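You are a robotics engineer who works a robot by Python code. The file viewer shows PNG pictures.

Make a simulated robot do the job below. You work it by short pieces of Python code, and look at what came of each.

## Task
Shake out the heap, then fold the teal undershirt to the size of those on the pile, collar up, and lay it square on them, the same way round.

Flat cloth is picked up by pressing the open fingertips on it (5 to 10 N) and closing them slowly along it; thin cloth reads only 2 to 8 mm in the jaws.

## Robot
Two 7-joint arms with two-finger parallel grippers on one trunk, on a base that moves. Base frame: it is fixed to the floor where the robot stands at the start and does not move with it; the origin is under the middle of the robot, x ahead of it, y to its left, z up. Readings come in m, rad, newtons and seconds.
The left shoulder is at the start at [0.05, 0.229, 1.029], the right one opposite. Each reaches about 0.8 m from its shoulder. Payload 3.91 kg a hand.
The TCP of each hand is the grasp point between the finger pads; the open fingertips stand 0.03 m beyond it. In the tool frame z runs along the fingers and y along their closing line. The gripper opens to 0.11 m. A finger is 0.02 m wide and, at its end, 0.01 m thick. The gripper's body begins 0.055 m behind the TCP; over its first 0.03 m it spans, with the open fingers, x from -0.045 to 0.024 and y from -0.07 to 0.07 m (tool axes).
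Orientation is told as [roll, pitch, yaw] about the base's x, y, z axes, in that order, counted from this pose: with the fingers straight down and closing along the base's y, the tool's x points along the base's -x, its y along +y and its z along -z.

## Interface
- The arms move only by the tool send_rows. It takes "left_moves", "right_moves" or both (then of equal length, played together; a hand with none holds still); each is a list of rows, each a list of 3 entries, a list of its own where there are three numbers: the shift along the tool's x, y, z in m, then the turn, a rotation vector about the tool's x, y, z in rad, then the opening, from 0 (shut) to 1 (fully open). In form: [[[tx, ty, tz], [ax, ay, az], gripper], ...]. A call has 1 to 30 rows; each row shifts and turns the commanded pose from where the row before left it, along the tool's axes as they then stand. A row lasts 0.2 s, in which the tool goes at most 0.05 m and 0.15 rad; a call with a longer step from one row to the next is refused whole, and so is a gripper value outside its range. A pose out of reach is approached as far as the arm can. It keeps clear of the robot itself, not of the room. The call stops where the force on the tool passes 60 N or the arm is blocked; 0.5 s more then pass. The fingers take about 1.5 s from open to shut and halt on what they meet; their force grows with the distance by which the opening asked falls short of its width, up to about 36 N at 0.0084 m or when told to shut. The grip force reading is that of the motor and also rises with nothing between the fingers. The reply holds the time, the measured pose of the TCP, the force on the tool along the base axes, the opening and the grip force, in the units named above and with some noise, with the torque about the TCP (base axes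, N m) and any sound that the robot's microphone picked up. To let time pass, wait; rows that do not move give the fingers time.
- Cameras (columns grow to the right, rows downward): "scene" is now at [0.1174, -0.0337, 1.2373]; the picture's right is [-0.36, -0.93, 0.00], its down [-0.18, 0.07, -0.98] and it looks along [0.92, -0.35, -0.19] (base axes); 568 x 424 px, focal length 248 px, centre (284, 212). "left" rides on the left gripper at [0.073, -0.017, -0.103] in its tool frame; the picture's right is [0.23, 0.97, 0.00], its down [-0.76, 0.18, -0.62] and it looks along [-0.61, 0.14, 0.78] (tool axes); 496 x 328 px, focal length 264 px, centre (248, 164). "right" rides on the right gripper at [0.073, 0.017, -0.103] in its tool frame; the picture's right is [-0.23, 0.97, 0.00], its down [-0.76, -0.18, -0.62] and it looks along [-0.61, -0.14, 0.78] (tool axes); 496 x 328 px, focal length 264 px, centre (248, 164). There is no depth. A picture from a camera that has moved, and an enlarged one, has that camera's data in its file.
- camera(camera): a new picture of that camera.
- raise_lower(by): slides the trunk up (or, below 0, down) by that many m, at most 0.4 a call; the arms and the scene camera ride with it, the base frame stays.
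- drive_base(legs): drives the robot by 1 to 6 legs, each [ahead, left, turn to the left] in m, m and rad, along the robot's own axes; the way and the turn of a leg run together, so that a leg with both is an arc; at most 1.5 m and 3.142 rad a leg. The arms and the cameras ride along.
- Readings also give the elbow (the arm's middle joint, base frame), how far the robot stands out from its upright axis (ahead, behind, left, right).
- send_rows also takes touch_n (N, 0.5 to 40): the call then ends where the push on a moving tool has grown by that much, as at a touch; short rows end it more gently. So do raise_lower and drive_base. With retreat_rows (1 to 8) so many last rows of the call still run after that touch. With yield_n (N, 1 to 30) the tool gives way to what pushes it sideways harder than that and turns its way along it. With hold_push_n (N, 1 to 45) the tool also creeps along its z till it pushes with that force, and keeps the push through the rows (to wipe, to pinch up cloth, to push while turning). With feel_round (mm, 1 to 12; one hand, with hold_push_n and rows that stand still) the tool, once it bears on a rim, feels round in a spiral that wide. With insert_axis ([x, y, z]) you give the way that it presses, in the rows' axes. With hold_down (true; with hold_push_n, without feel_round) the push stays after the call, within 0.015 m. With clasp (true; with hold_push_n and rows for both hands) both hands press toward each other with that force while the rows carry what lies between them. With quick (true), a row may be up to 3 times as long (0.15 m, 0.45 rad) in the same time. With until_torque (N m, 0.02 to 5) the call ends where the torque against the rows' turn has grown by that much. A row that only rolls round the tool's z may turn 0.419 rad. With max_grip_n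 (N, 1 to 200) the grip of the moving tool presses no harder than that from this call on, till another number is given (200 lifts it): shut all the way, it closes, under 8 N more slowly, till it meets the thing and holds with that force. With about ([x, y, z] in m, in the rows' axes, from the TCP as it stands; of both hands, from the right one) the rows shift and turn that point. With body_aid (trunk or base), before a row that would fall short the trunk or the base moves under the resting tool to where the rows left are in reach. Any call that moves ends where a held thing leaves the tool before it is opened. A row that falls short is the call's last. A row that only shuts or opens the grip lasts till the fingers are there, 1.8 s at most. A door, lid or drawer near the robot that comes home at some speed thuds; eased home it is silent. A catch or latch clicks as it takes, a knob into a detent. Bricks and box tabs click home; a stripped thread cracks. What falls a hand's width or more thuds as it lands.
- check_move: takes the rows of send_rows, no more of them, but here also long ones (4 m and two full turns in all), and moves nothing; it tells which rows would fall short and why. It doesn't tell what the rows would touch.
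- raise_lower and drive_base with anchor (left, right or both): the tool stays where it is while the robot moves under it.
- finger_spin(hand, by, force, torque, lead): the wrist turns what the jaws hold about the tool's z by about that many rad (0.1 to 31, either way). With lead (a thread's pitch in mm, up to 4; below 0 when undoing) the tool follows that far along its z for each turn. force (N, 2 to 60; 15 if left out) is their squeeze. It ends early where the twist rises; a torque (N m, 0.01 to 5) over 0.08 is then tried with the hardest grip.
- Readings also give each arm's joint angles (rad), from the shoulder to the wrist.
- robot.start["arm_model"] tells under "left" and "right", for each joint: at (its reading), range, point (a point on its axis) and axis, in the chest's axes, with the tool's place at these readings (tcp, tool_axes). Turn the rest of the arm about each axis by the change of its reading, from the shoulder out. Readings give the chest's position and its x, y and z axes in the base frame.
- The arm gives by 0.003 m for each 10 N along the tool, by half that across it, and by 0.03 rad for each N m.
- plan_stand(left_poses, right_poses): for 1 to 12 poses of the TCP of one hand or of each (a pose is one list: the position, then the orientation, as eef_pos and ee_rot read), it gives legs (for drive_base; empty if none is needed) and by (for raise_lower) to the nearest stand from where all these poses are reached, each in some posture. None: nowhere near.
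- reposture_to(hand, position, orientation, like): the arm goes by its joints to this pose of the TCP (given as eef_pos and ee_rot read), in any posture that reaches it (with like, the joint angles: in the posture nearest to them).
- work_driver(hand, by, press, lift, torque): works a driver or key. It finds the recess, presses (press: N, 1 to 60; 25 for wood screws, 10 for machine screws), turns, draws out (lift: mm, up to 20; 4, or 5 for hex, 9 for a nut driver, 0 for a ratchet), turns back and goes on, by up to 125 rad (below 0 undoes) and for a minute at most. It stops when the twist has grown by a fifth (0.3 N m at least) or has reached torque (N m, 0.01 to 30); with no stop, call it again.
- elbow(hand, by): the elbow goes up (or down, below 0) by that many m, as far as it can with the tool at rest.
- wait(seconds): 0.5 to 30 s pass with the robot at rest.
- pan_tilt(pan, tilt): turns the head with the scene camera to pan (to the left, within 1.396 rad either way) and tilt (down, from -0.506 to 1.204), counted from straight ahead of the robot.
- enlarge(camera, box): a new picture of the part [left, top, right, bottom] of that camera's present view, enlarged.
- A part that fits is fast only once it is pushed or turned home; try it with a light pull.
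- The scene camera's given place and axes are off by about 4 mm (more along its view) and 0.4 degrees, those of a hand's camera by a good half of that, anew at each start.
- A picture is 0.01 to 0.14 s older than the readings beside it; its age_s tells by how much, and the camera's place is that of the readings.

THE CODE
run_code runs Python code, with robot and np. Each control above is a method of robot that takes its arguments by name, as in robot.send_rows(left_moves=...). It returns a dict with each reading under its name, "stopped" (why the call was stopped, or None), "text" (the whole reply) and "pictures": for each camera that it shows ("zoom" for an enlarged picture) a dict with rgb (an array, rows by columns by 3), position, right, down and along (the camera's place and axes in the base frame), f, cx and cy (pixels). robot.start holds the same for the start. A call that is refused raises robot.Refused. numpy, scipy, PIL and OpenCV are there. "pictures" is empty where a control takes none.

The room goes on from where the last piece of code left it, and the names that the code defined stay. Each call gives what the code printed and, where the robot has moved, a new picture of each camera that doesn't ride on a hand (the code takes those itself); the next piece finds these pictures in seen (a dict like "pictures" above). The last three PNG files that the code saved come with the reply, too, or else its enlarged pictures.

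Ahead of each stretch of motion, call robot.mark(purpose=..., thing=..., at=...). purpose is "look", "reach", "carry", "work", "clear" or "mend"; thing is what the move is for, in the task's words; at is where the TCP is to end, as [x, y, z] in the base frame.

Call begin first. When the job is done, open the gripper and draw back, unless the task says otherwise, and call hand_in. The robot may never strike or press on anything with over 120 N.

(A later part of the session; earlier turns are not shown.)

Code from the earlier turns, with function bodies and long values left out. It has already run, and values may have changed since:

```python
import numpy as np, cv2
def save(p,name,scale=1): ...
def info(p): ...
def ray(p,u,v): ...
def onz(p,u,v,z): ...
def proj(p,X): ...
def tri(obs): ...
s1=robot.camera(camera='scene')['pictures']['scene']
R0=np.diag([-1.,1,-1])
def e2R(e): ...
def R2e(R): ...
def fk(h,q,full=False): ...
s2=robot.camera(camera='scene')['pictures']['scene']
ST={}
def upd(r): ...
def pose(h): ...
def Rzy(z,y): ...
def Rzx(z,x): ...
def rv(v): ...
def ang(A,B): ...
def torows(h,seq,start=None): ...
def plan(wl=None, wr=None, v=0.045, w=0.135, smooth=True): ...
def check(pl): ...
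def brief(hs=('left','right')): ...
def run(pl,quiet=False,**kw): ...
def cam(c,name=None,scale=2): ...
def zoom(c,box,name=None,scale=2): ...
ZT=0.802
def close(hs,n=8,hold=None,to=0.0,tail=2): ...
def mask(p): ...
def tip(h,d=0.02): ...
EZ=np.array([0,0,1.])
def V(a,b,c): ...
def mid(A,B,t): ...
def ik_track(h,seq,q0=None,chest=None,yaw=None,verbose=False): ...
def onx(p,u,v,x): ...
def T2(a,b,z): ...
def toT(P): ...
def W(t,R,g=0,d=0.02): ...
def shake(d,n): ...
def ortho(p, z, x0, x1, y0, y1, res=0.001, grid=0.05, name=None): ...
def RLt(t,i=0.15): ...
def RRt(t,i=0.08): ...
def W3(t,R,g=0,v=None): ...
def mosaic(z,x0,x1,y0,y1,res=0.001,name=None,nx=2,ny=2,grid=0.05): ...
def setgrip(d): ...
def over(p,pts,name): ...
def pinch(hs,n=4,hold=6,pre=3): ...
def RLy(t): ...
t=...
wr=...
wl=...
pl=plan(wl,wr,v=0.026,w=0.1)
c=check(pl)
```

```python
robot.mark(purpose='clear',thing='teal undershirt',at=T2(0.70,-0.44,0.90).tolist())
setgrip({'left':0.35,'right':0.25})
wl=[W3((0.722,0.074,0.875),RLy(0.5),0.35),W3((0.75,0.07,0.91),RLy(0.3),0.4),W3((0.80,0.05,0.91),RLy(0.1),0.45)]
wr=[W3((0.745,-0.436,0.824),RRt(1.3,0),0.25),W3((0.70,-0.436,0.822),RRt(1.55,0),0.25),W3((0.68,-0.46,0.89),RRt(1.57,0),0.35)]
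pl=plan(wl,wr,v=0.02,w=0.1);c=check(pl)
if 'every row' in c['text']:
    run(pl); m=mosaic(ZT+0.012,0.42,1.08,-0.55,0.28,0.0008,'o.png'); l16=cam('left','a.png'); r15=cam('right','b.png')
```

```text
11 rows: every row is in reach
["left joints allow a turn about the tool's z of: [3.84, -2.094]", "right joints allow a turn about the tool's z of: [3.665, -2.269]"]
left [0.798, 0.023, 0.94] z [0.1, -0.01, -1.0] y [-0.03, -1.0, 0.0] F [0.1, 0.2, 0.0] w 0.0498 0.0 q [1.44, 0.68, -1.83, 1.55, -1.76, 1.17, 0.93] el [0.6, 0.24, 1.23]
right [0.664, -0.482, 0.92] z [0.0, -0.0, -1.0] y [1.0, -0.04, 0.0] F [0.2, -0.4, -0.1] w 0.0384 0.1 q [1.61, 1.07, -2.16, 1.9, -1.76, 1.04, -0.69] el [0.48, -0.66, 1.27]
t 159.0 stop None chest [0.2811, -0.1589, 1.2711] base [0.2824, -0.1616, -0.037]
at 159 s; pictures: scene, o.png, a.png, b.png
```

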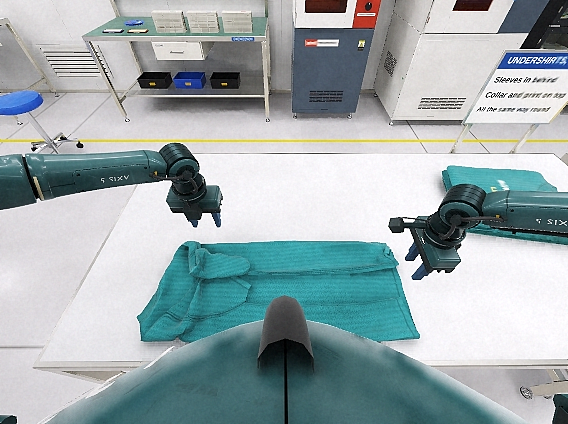

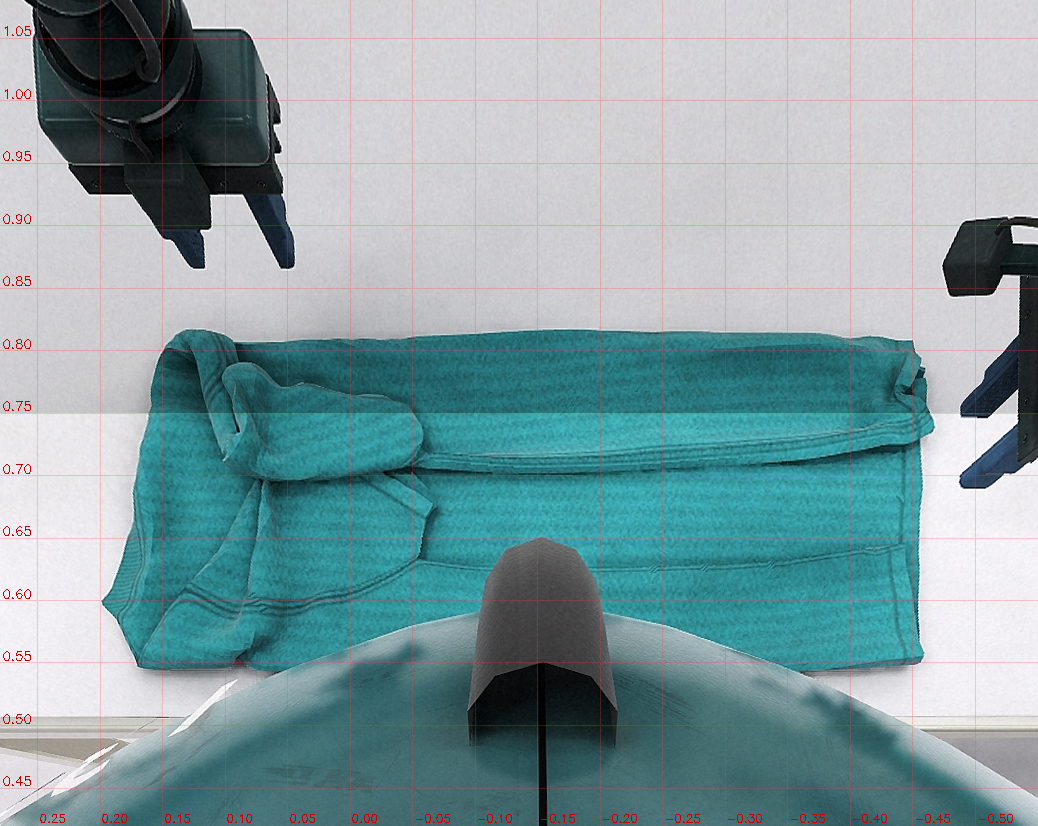

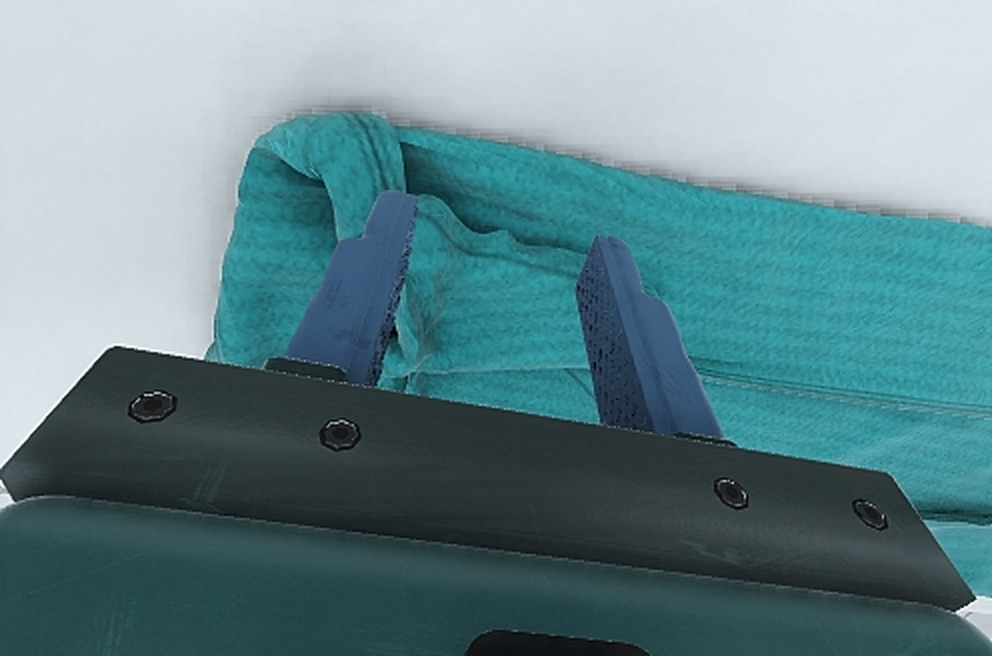

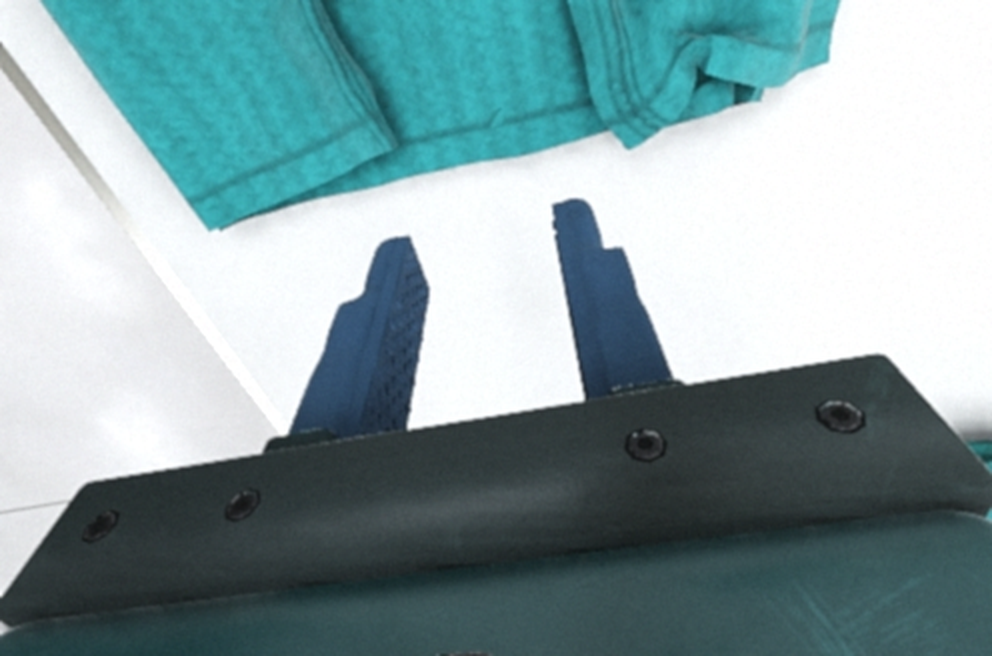

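```python
k4=zoom('scene',[160,232,265,300],'a.png'); l17=zoom('left',[90,40,370,225],'b.png')
```

```text
at 159 s; pictures: a.png, b.png
```

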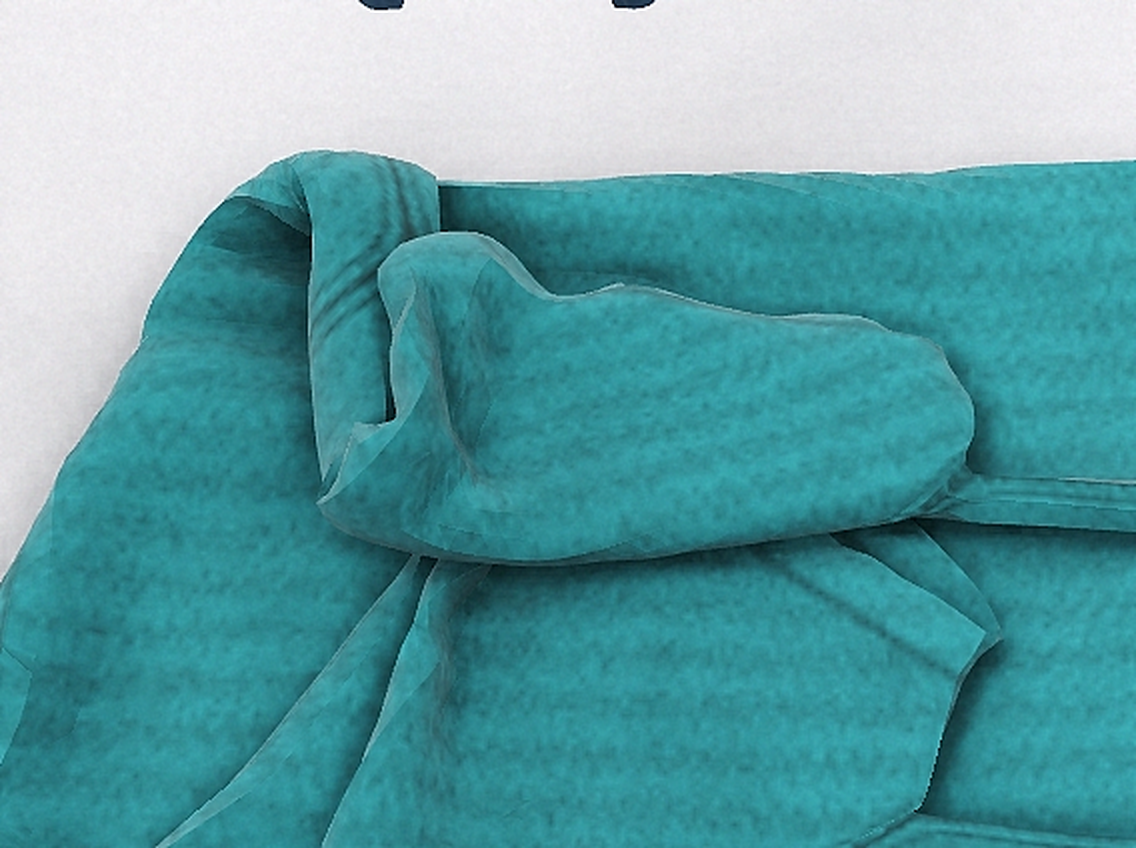

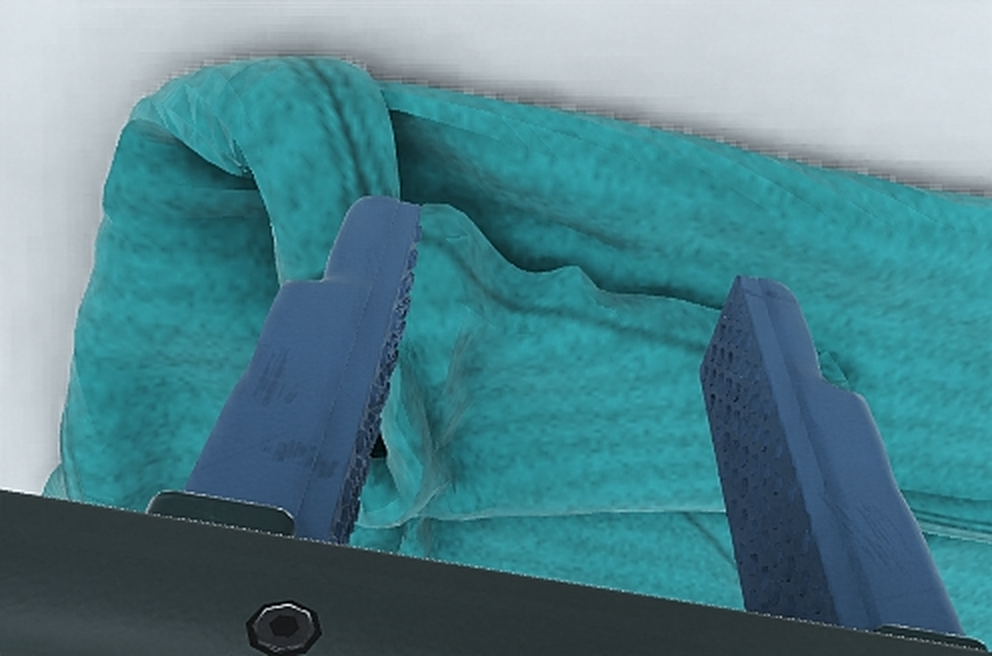

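```python
for n,a_,b_ in [('hem bump',(622,285),(577,268)),('tip',(460,233),(445,207)),('roll inner',(297,178),(245,170)),('roll edge far',(437,178),(383,90)),('sleeveA x',(835,537),(685,514)),('pleat',(432,558),(425,522)),('left edge',(143,340),(103,215))]:
    X,res=tri([(k4,a_[0]/2,a_[1]/2),(l17,b_[0]/2,b_[1]/2)]);print(n,toT(X).round(3),res)
for z in (0.82,0.83,0.84):
    print(z,[toT(onz(l17,u/2,v/2,z)).round(3).tolist() for u,v in [(400,190),(520,265),(720,308),(550,513),(280,280)]])
```

```text
hem bump [0.769 0.035 0.822] [array([-0.4,  0.2]), array([ 0.4, -0.1])]
tip [0.779 0.074 0.832] [array([ 5.9, -1.2]), array([-6.1,  1. ])]
roll inner [0.785 0.115 0.848] [array([ 1.9, -0. ]), array([-2.2,  0.1])]
roll edge far [0.802 0.09  0.823] [array([ 0.2, -0. ]), array([-0.2,  0. ])]
sleeveA x [ 0.697 -0.022  0.819] [array([-11.4,   4.9]), array([ 9.3, -1.5])]
pleat [0.687 0.063 0.834] [array([ 1.7, -0.3]), array([-1.3,  0.2])]
left edge [0.755 0.156 0.819] [array([1.2, 0.1]), array([-1.3,  0. ])]
0.82 [[0.778, 0.083, 0.82], [0.765, 0.05, 0.82], [0.765, -0.005, 0.82], [0.687, 0.024, 0.82], [0.747, 0.11, 0.82]]
0.83 [[0.782, 0.082, 0.83], [0.769, 0.051, 0.83], [0.769, -0.002, 0.83], [0.695, 0.026, 0.83], [0.752, 0.109, 0.83]]
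0.84 [[0.785, 0.082, 0.84], [0.773, 0.052, 0.84], [0.773, 0.001, 0.84], [0.702, 0.028, 0.84], [0.757, 0.107, 0.84]]
at 159 s; pictures: none, as the robot has not moved
```

```python
robot.mark(purpose='work',thing='teal undershirt: smooth the far sleeve',at=T2(0.60,0.03,0.865).tolist())
Rv=RLy(0.0)
pl=plan([W3((0.795,0.025,0.84),Rv,0.45),W3((0.787,0.025,0.818),Rv,0.45,0.012),W3((0.755,0.025,0.819),Rv,0.45,0.012),W3((0.70,0.025,0.827),Rv,0.45,0.012),W3((0.62,0.025,0.829),Rv,0.45,0.012),W3((0.595,0.025,0.84),Rv,0.45,0.015),W3((0.60,0.03,0.89),Rv,0.4,0.03),W3((0.72,0.04,0.90),RLt(1.9,0)@np.eye(3) if False else Rzx([0,0,-1],V(0.7,-0.7,0)),0.3)],v=0.035);c=check(pl)
if 'every row' in c['text']:
    run(pl); l18=cam('left','b.png'); k5=zoom('scene',[130,225,280,345],'a.png')
```

```text
30 rows: every row is in reach
["left joints allow a turn about the tool's z of: [3.316, -2.618]"]
left [0.721, 0.016, 0.93] z [0.0, 0.0, -1.0] y [-0.73, -0.68, -0.0] F [-0.7, -0.2, -0.1] w 0.033 0.0 q [1.48, 0.74, -1.95, 1.79, -1.74, 1.16, 0.31] el [0.59, 0.25, 1.24]
t 165.5 stop None chest [0.2812, -0.1591, 1.2715] base [0.2824, -0.1616, -0.037]
at 165 s; pictures: scene, b.png, a.png
```

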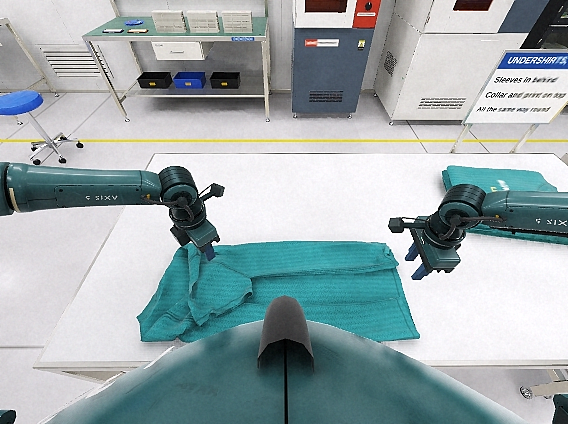

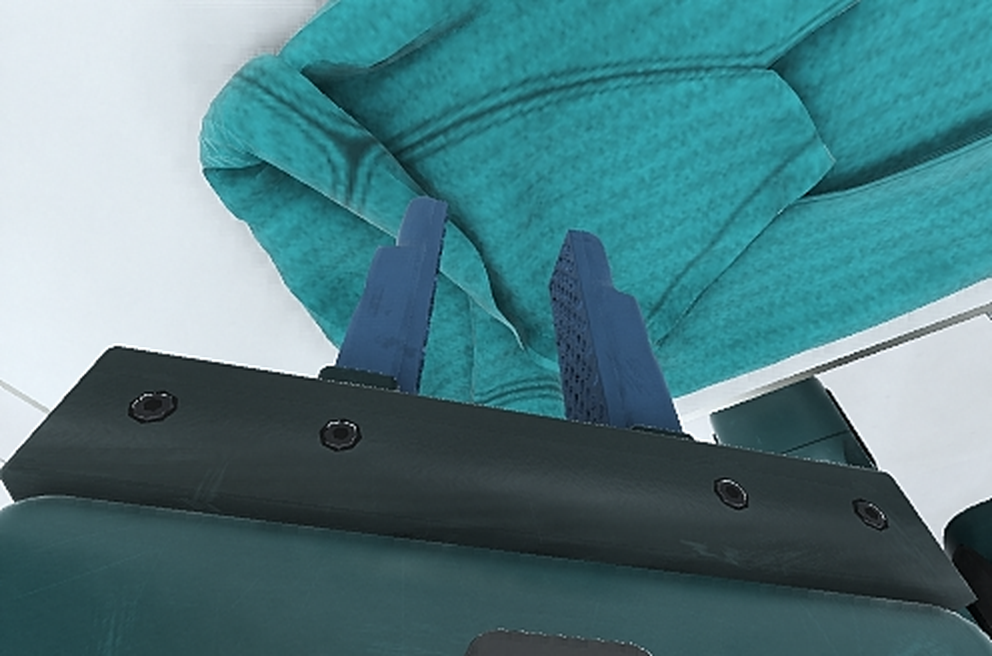

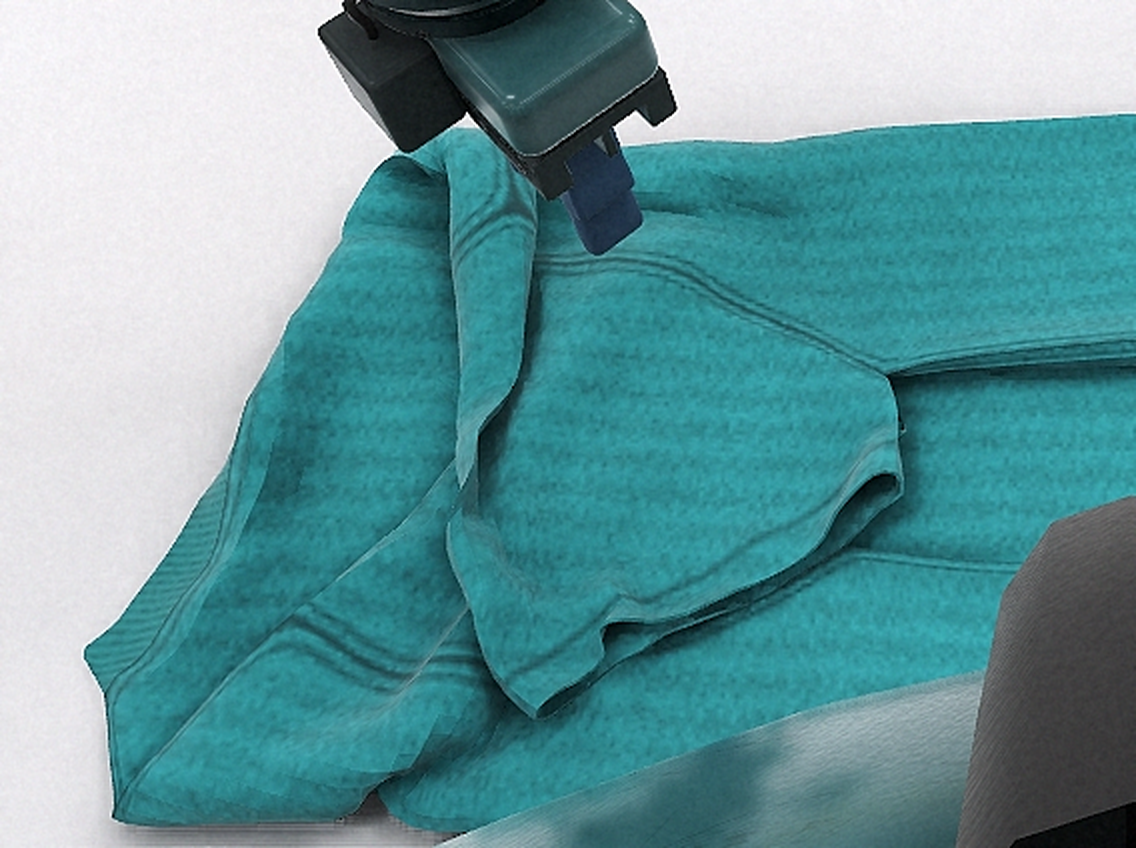

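```python
for n,a_,b_ in [('tuck edge',(535,218),(385,147)),('seam under',(545,262),(397,150)),('crease seam',(455,255),(345,203)),('inner',(445,172),(268,165))]:
    X,res=tri([(k5,a_[0]/2,a_[1]/2),(l18,b_[0]/2,b_[1]/2)]);print(n,toT(X).round(3),res)
Rw=RLt(1.57,0)
pl=plan([W3((0.762,0.05,0.845),Rw,0.25),W3((0.765,0.058,0.818),Rw,0.25,0.012),W3((0.768,0.10,0.819),Rw,0.25,0.01),W3((0.773,0.17,0.817),Rw,0.25,0.01),W3((0.775,0.205,0.825),Rw,0.25,0.015),W3((0.76,0.23,0.88),Rw,0.35,0.03)],v=0.035);c=check(pl)
if 'every row' in c['text']:
    robot.mark(purpose='work',thing='teal undershirt: smooth the far shoulder',at=T2(0.775,0.205,0.855).tolist())
    run(pl); l19=cam('left','b.png'); k6=zoom('scene',[130,225,280,345],'a.png'); m=mosaic(ZT+0.012,0.42,1.08,-0.55,0.28,0.0008,'o.png')
```

```text
tuck edge [0.747 0.072 0.844] [array([1.8, 0.2]), array([-1.3,  1.1])]
seam under [0.74  0.074 0.824] [array([-1.1, -0.2]), array([ 0.9, -0.7])]
crease seam [0.737 0.103 0.835] [array([0.8, 0.2]), array([-0.6,  0.4])]
inner [0.765 0.11  0.847] [array([1. , 0.3]), array([-0.9,  0.5])]
28 rows: every row is in reach
["left joints allow a turn about the tool's z of: [1.92, -4.014]"]
left [0.766, 0.204, 0.91] z [0.0, -0.01, -1.0] y [-1.0, 0.03, -0.0] F [0.0, -0.1, -0.1] w 0.0387 0.0 q [1.47, 1.02, -1.98, 1.47, -1.57, 1.06, -1.1] el [0.53, 0.31, 1.24]
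t 171.4 stop None chest [0.2811, -0.1593, 1.2718] base [0.2823, -0.1616, -0.037]
at 172 s; pictures: scene, b.png, a.png, o.png
```

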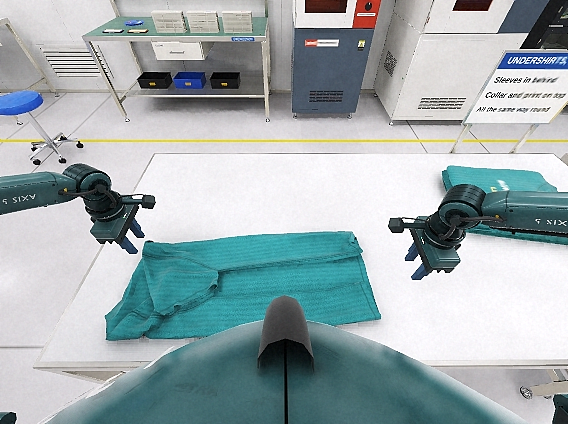

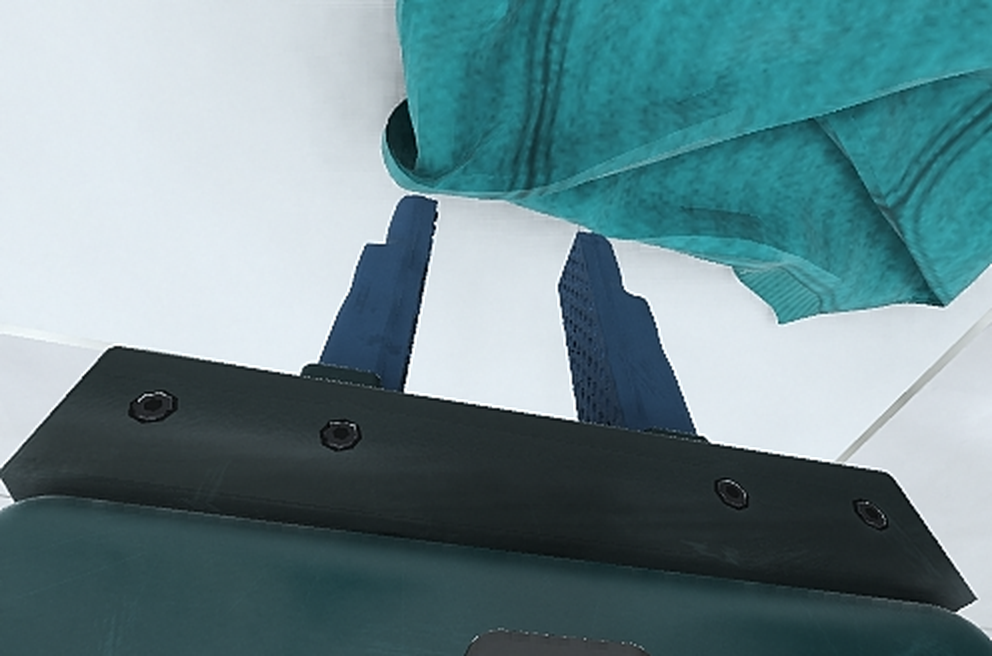

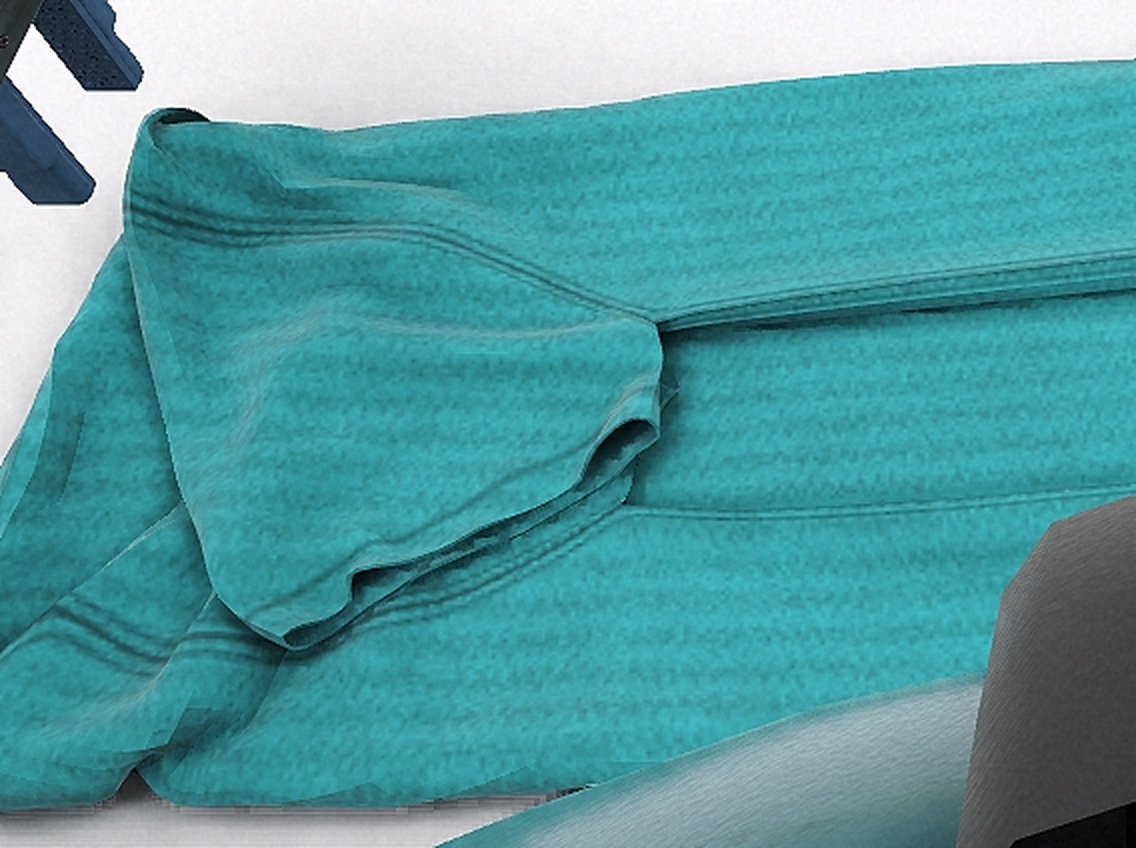

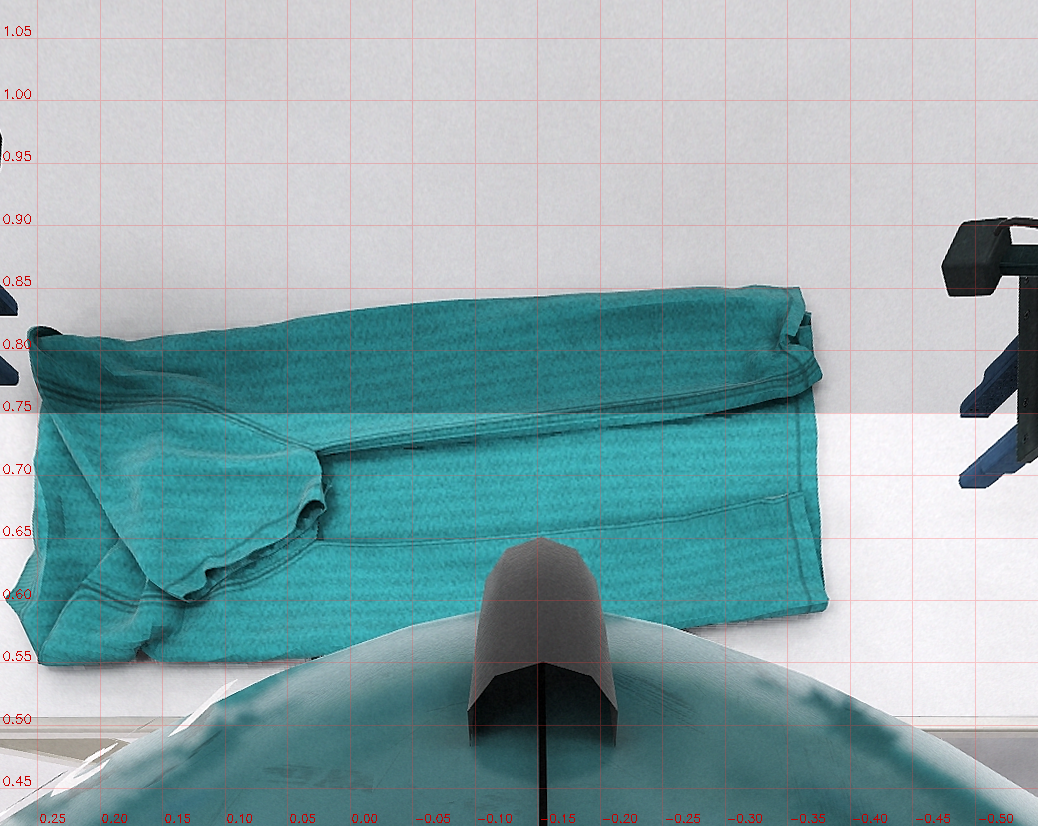

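```python
sN=cam('scene')
print('left edge',[toT(onz(sN,u,v,ZT)).round(3).tolist() for u,v in [(34,367),(152,154)]])
print('feet right',toT(onz(s1,1035/2,487/2,0.0)).round(3),toT(onz(s1,1068/2,485/2,0.0)).round(3),toT(onz(s2,1049/2,797/2,0.0)).round(3))
print('left leg top',toT(onz(s1,185/2,355/2,0.755)).round(3))
print(toT(np.r_[ST['robot x, y, heading'][:2],0]))
def stand(L=None,R=None):
    kw={}
    if L: kw['left_poses']=[list(T2(*t)-Q[:,2]*0.03)+list(R2e(Q)) for t,Q in L]
    if R: kw['right_poses']=[list(T2(*t)-Q[:,2]*0.03)+list(R2e(Q)) for t,Q in R]
    q=robot.plan_stand(**kw);b=ST['robot x, y, heading']
    if q.get('legs') is None: return None
    x,y,h=b
    for a,l,t in q['legs']:
        x+=a*np.cos(h)-l*np.sin(h);y+=a*np.sin(h)+l*np.cos(h);h+=t
    return toT(np.array([x,y,0]))[:2].round(3).tolist(),round(h+0.034,2),q['by'],q['legs']
for y in (-0.8,-0.9,-1.0,-1.1,-1.2,-1.3,-1.4,0.1,0.2,0.3,0.4):
    print(y,stand([((0.9,y+0.229,0.83),R0)],[((0.9,y-0.229,0.83),R0)]))
```

```text
left edge [[0.499, 0.386, 0.802], [1.265, 0.399, 0.802]]
feet right [ 0.513 -1.271  0.   ] [ 0.509 -1.359  0.   ] [ 0.521 -1.275  0.   ]
left leg top [0.5   0.364 0.755]
[ 0.28763019 -0.15191025  0.        ]
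-0.8 ([0.361, -0.752], -0.0, -0.2, [[0.075, -0.6, 0.0]])
-0.9 ([0.36, -0.902], -0.0, -0.2, [[0.075, -0.75, 0.0]])
-1.0 ([0.36, -0.977], -0.0, -0.2, [[0.075, -0.825, 0.0]])
-1.1 ([0.36, -0.977], -0.0, -0.2, [[0.075, -0.825, 0.0]])
-1.2 ([0.36, -0.977], -0.0, -0.2, [[0.075, -0.825, 0.0]])
-1.3 None
-1.4 None
0.1 ([0.363, -0.002], -0.0, -0.2, [[0.075, 0.15, 0.0]])
0.2 ([0.363, -0.002], -0.0, -0.2, [[0.075, 0.15, 0.0]])
0.3 ([0.74, 0.747], -0.27, -0.1, [[0.45, 0.9, 0.0], [0.0, 0.0, -0.262]])
0.4 ([0.59, 0.747], -0.0, 0.0, [[0.3, 0.9, 0.0]])
at 172 s; pictures: scene
```

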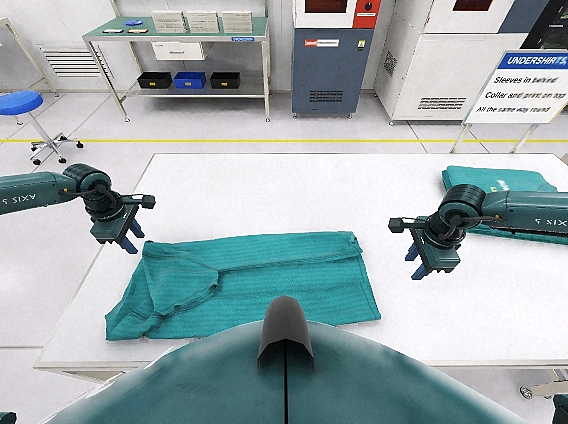

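```python
for x in (0.6,0.66,0.72,0.78,0.84):
  for y in (0.3,0.4):
    print(x,y,stand([((x,y+0.6,1.0),R0)],[((x,y-0.2,1.0),R0)]), stand(None,[((x,y+0.15,0.85),R0),((x,y-0.45,0.85),R0)]))
```

```text
0.6 0.3 ([0.139, 0.449], -0.0, 0.0, [[-0.15, 0.6, 0.0]]) ([0.214, 0.223], 0.52, -0.1, [[-0.075, 0.375, 0.0], [0.0, 0.0, 0.524]])
0.6 0.4 ([0.215, 0.523], -0.0, 0.0, [[-0.075, 0.675, 0.0]]) ([0.215, 0.523], -0.0, -0.1, [[-0.075, 0.675, 0.0]])
0.66 0.3 ([0.215, 0.523], -0.0, 0.0, [[-0.075, 0.675, 0.0]]) ([0.288, 0.073], 1.04, -0.1, [[0.0, 0.225, 0.0], [0.0, 0.0, 1.047]])
0.66 0.4 ([0.215, 0.523], -0.0, 0.0, [[-0.075, 0.675, 0.0]]) ([0.214, 0.223], 1.04, -0.1, [[-0.075, 0.375, 0.0], [0.0, 0.0, 1.047]])
0.72 0.3 ([0.215, 0.523], -0.0, 0.0, [[-0.075, 0.675, 0.0]]) ([0.288, 0.073], 1.04, -0.2, [[0.0, 0.225, 0.0], [0.0, 0.0, 1.047]])
0.72 0.4 ([0.215, 0.598], -0.0, 0.0, [[-0.075, 0.75, 0.0]]) ([0.214, 0.223], 1.04, -0.2, [[-0.075, 0.375, 0.0], [0.0, 0.0, 1.047]])
0.78 0.3 ([0.515, 0.747], -0.0, 0.0, [[0.225, 0.9, 0.0]]) ([0.288, -0.002], 1.57, -0.1, [[0.0, 0.15, 0.0], [0.0, 0.0, 1.571]])
0.78 0.4 ([0.365, 0.748], -0.0, 0.0, [[0.075, 0.9, 0.0]]) ([0.288, 0.073], 1.57, -0.2, [[0.0, 0.225, 0.0], [0.0, 0.0, 1.571]])
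0.84 0.3 ([0.59, 0.747], -0.0, -0.2, [[0.3, 0.9, 0.0]]) ([0.288, 0.073], 1.57, -0.1, [[0.0, 0.225, 0.0], [0.0, 0.0, 1.571]])
0.84 0.4 ([0.44, 0.748], -0.0, 0.0, [[0.15, 0.9, 0.0]]) ([0.288, 0.073], 1.57, -0.2, [[0.0, 0.225, 0.0], [0.0, 0.0, 1.571]])
at 172 s; pictures: scene
```

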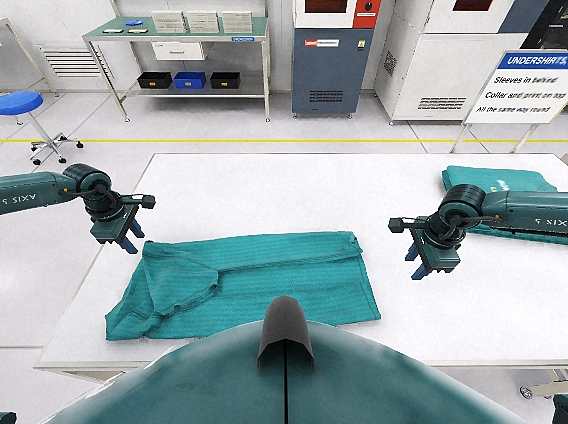

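```python
aa=V(-0.072,0.997,0);bb=V(0.997,0.072,0)
def Rg2(t,roll,side,a=None,b=None):
    a=aa if a is None else a;b=bb if b is None else b
    R=Rzx(-EZ*np.cos(t)+b*np.sin(t),side*(b*np.cos(t)+EZ*np.sin(t)))
    return rv(b*roll)@R     # roll>0: the fingers point toward +a
RF=Rg2(0.33,0.1,1);RN=Rg2(0.2,0.1,-1)
print(RF[:,2],RN[:,2])
wl=[W3((0.70,-0.05,0.93),mid(pose('left')[1],RN,0.5),0.42),W3((0.622,-0.355,0.875),RN,0.42)]
wr=[W3((0.78,-0.42,0.91),mid(pose('right')[1],RF,0.6),0.42),W3((0.812,-0.345,0.875),RF,0.42)]
pl=plan(wl,wr);c=check(pl)
if 'every row' in c['text']:
    robot.mark(purpose='reach',thing='hem corners of the teal undershirt',at=T2(0.81,-0.35,0.835).tolist())
    run(pl); l20=cam('left','a.png'); r20=cam('right','b.png')
```

```text
[ 0.32009555  0.10668001 -0.94135977] [ 0.1947236   0.1052975  -0.97518981]
15 rows: left hand would fall short: row 15 (row 15: the arm would meet the robot's body; short by 0.026 m and 0.052 rad; no clear posture reaches the last pose from here; it does with the base -0.071 m ahead and -0.071 to the left; it does with the tool turned by [-0.262, 0.0, -0.052] rad about the base axes; with body_aid the robot looks for a place from which the rows are in reach)
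at 172 s; pictures: scene
```

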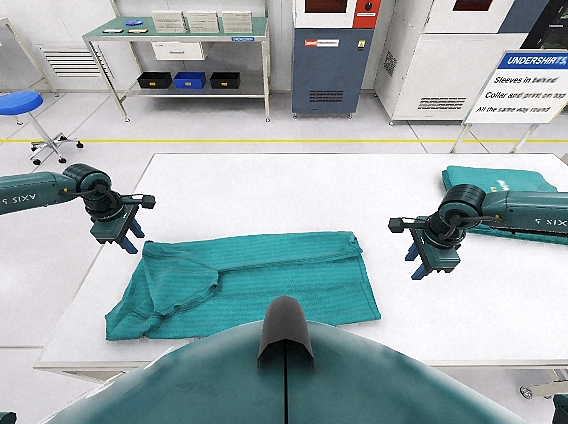

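```python
def emu(wl,wr,base,head=0.0,dz=0.0,**kw):
    # check waypoints as if the base stood at `base` (table coords, heading `head`), trunk dz higher
    b=ST['robot x, y, heading'];B0=np.array([b[0],b[1],0]);B1=T2(base[0],base[1],dz);Q=rv([0,0,b[2]-(head-0.034)])
    f=lambda w:None if w is None else [(B0+Q@(np.array(e[0])-B1),Q@e[1])+tuple(e[2:]) for e in w]
    return check(plan(f(wl),f(wr),**kw))
N0=np.array([0.622,-0.355]);F0=np.array([0.817,-0.342]);a2_=np.array([-0.072,0.997])
def pt(P,s,z): return (P[0]+a2_[0]*s,P[1]+a2_[1]*s,z)
for base in ([0.27,-0.24],[0.25,-0.24],[0.25,-0.28]):
    print(base)
    RF=Rg2(0.3,0.1,1);RN=Rg2(0.1,0.1,-1)
    wl=[W3((0.70,-0.05,0.93),mid(pose('left')[1],RN,0.5),0.42),W3(pt(N0,0,0.875),RN),W3(pt(N0,0,0.80),RN),W3(pt(N0,0.115,0.985),Rg2(0.1,0,-1))]
    wr=[W3((0.78,-0.42,0.91),mid(pose('right')[1],RF,0.6),0.42),W3(pt(F0,0,0.875),RF),W3(pt(F0,0,0.80),RF),W3(pt(F0,0.115,0.985),Rg2(0.3,0,1))]
    emu(wl,wr,base)
    b2_=[base[0]-0.025,base[1]+0.33]
    wl=[W3(pt(N0,0.445,0.985),Rg2(0.1,0,-1)),W3(pt(N0,0.56,0.845),Rg2(0.1,-0.3,-1))]
    wr=[W3(pt(F0,0.445,0.985),Rg2(0.3,0,1)),W3(pt(F0,0.56,0.845),Rg2(0.35,-0.2,1))]
    emu(wl,wr,b2_)
```

```text
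[0.27, -0.24]
30 rows: every row is in reach
28 rows: right hand would fall short: row 28 (row 28: the arm would meet the robot's body; short by 0.013 m and 0.017 rad; the last pose is in reach with the trunk moved by -0.15 m; with body_aid the robot looks for a place from which the rows are in reach)
[0.25, -0.24]
30 rows: every row is in reach
27 rows: right hand would fall short: row 27 (row 27: joint 2 at its end (1 is at the shoulder); short by 0.027 m and 0.017 rad; the last pose is in reach with the trunk moved by -0.1 m; with body_aid the robot looks for a place from which the rows are in reach)
[0.25, -0.28]
30 rows: every row is in reach
25 rows: right hand would fall short: row 24, 25 (row 24: joint 2 at its end (1 is at the shoulder); short by 0.035 m and 0.035 rad; no clear posture reaches the last pose from here; it does with the base 0.071 m ahead and 0.071 to the left; with body_aid the robot looks for a place from which the rows are in reach)
at 172 s; pictures: scene
```

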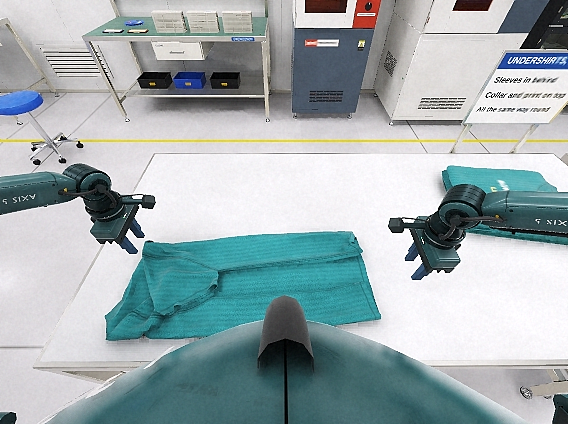

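```python
def driveto(x,y,head=0.0,**kw):
    b=ST['robot x, y, heading'];d=T2(x,y,0)[:2]-np.array(b[:2]);h=b[2]
    t=(head-0.034)-h
    if abs(t)<0.012: t=0.0
    # a leg with a turn is an arc: solve for the way in the robot's own axes
    hm=h+t/2;k=1.0 if abs(t)<1e-6 else (t/2)/np.sin(t/2)
    leg=[float(k*(d[0]*np.cos(hm)+d[1]*np.sin(hm))),float(k*(-d[0]*np.sin(hm)+d[1]*np.cos(hm))),float(t)]
    r=upd(robot.drive_base(legs=[leg],**kw));b=ST['robot x, y, heading']
    print('leg',np.round(leg,3),'->',toT(np.array([b[0],b[1],0]))[:2].round(3),round(b[2]+0.034,3),r['stopped'],'t',ST['clock']);return r
RF=Rg2(0.3,0.1,1);RN=Rg2(0.1,0.1,-1)
wl=[W3((0.70,-0.05,0.93),mid(pose('left')[1],RN,0.5),0.42),W3(pt(N0,0,0.875),RN),W3(pt(N0,0,0.80),RN),W3(pt(N0,0.10,0.985),Rg2(0.1,0,-1))]
wr=[W3((0.78,-0.42,0.91),mid(pose('right')[1],RF,0.6),0.42),W3(pt(F0,0,0.875),RF),W3(pt(F0,0,0.80),RF),W3(pt(F0,0.10,0.985),Rg2(0.3,0,1))]
c1=emu(wl,wr,[0.27,-0.225])
c2=emu([W3(pt(N0,0.44,0.985),Rg2(0.1,0,-1)),W3(pt(N0,0.55,0.845),Rg2(0.1,-0.3,-1))],[W3(pt(F0,0.44,0.985),Rg2(0.3,0,1)),W3(pt(F0,0.55,0.845),Rg2(0.35,-0.15,1))],[0.245,0.115])
if 'every row' in c1['text'] and 'every row' in c2['text']:
    robot.mark(purpose='reach',thing='hem corners of the teal undershirt',at=T2(0.81,-0.35,0.835).tolist())
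    driveto(0.27,-0.225)
    pl=plan(wl[:2],wr[:2]);c=check(pl)
    if 'every row' in c['text']:
        run(pl); l20=cam('left','a.png'); r20=cam('right','b.png')
```

```text
29 rows: every row is in reach
29 rows: every row is in reach
leg [-0.017 -0.073  0.   ] -> [ 0.269 -0.223] -0.005 None t 173.6
15 rows: every row is in reach
["left joints allow a turn about the tool's z of: [1.571, -4.538]", "right joints allow a turn about the tool's z of: [2.094, -4.189]"]
left [0.608, -0.379, 0.905] z [0.09, 0.1, -0.99] y [-0.04, 0.99, 0.1] F [0.5, 0.2, -0.4] w 0.0 27.4 q [1.36, -0.28, -1.97, 1.29, -1.77, 1.31, -1.41] el [0.6, -0.12, 1.21]
right [0.796, -0.372, 0.904] z [0.29, 0.11, -0.95] y [0.04, -0.99, -0.1] F [0.0, 0.0, 0.4] w 0.0 28.1 q [1.42, 0.49, -1.96, 1.45, -1.91, 0.85, 1.09] el [0.57, -0.6, 1.22]
t 177.2 stop None chest [0.2605, -0.2306, 1.2728] base [0.2614, -0.232, -0.039]
at 177 s; pictures: scene, a.png, b.png
```

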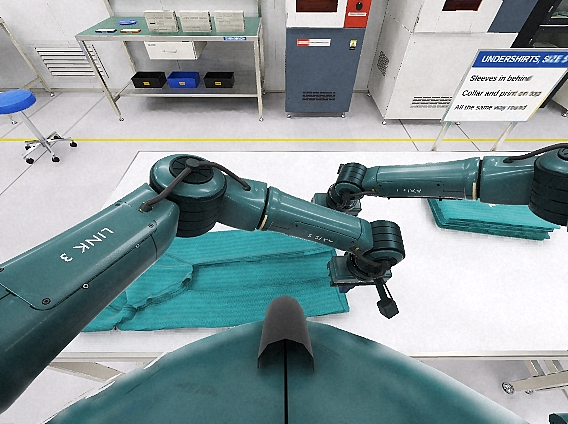

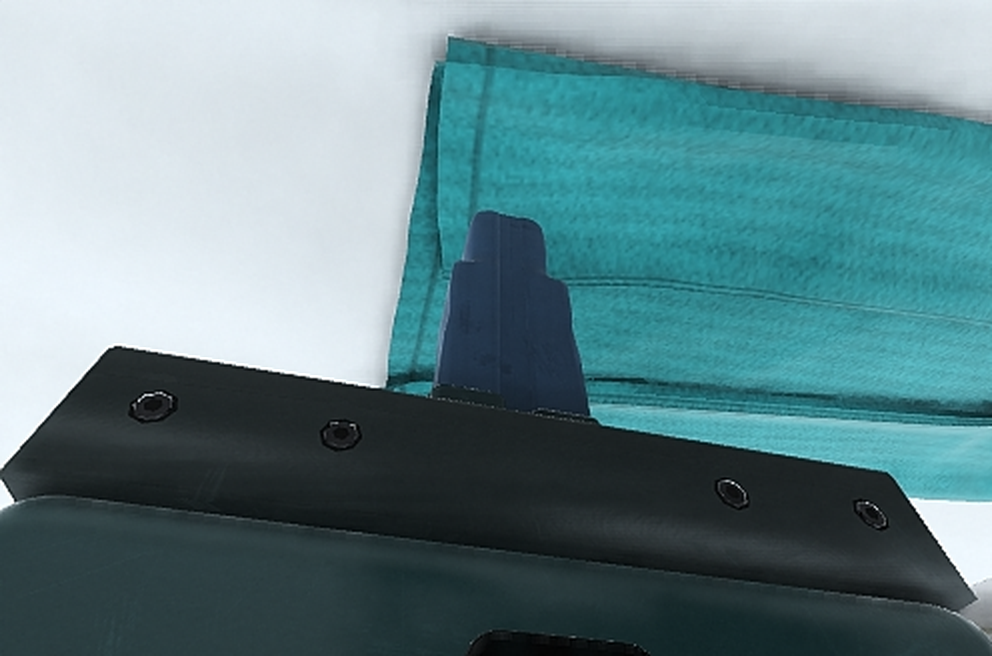

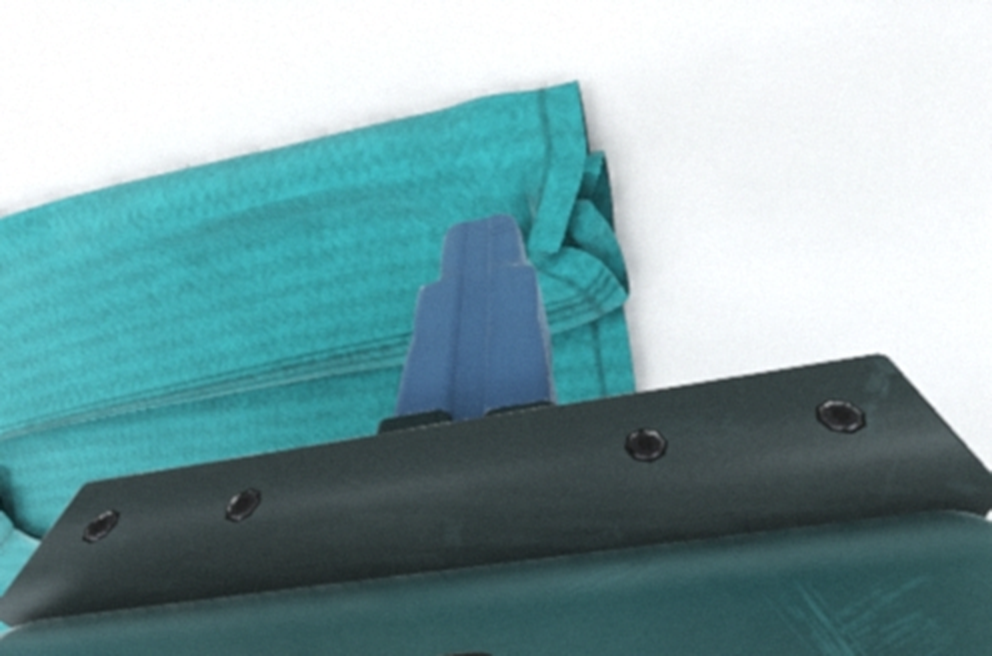

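```python
for z in (0.81,0.82):
    print('L',[toT(onz(l20,u/2,v/2,z)).round(3).tolist() for u,v in [(448,37),(434,64),(422,150),(408,240),(440,150)]])
    print('R',[toT(onz(r20,u/2,v/2,z)).round(3).tolist() for u,v in [(578,82),(586,150),(606,155),(612,215),(628,295),(634,385)]])
```

```text
L [[0.592, -0.376, 0.81], [0.601, -0.379, 0.81], [0.632, -0.376, 0.81], [0.674, -0.374, 0.81], [0.63, -0.37, 0.81]]
R [[0.857, -0.367, 0.81], [0.833, -0.367, 0.81], [0.831, -0.375, 0.81], [0.808, -0.375, 0.81], [0.774, -0.38, 0.81], [0.732, -0.38, 0.81]]
L [[0.589, -0.377, 0.82], [0.598, -0.379, 0.82], [0.627, -0.377, 0.82], [0.666, -0.375, 0.82], [0.626, -0.371, 0.82]]
R [[0.857, -0.367, 0.82], [0.834, -0.368, 0.82], [0.832, -0.374, 0.82], [0.81, -0.375, 0.82], [0.778, -0.379, 0.82], [0.737, -0.379, 0.82]]
at 177 s; pictures: none, as the robot has not moved
```

```python
wl=[W3((0.622,-0.364,0.845),RN,0.42,0.008),W3((0.622,-0.364,0.815),RN,0.42,0.012)]
wr=[W3((0.82,-0.361,0.845),RF,0.42,0.008),W3((0.824,-0.361,0.817),RF,0.42,0.012)]
pl=plan(wl,wr)
for h in pl: pl[h]=[(p,Q,0.42) for p,Q,g in pl[h]]
run(pl); l21=cam('left','a0.png'); r21=cam('right','b0.png')
if min(ST['left_gripper_width'],ST['right_gripper_width'])>0.04:
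    pinch(['left','right'],n=3,pre=7)
print(toT(tip('left',0.03)),toT(tip('right',0.03)))
l21=cam('left','a.png'); r21=cam('right','b.png'); m=mosaic(ZT+0.012,0.42,1.0,-0.5,0.36,0.0008,'o.png')
```

```text
["left joints allow a turn about the tool's z of: [1.571, -4.887]", "right joints allow a turn about the tool's z of: [2.094, -4.014]"]
left [0.607, -0.388, 0.846] z [0.09, 0.1, -0.99] y [-0.04, 0.99, 0.1] F [-0.1, 0.1, -0.4] w 0.0462 0.1 q [1.19, -0.34, -2.0, 1.1, -1.87, 1.26, -1.47] el [0.58, -0.13, 1.16]
right [0.802, -0.393, 0.845] z [0.29, 0.11, -0.95] y [0.04, -0.99, -0.1] F [0.1, -0.2, 0.3] w 0.0465 0.1 q [1.3, 0.46, -1.98, 1.29, -1.92, 0.74, 1.01] el [0.57, -0.59, 1.19]
t 179.9 stop None chest [0.2604, -0.2311, 1.2726] base [0.2614, -0.2321, -0.039]
left [0.608, -0.387, 0.834] z [0.09, 0.11, -0.99] y [-0.04, 0.99, 0.11] F [0.7, 1.0, 5.9] w 0.0069 10.8 q [1.16, -0.35, -2.02, 1.05, -1.88, 1.24, -1.49] el [0.57, -0.14, 1.15]
right [0.808, -0.39, 0.831] z [0.29, 0.11, -0.95] y [0.04, -0.99, -0.1] F [-1.1, 0.3, 7.1] w 0.0072 8.0 q [1.26, 0.42, -1.96, 1.21, -1.89, 0.72, 0.95] el [0.57, -0.58, 1.18]
t 188.2 stop None chest [0.2599, -0.2305, 1.2725] base [0.2614, -0.2321, -0.039]
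[ 0.62353455 -0.36271698  0.80391763] [ 0.82934451 -0.3581291   0.80268682]
at 188 s; pictures: scene, a.png, b.png, o.png
```

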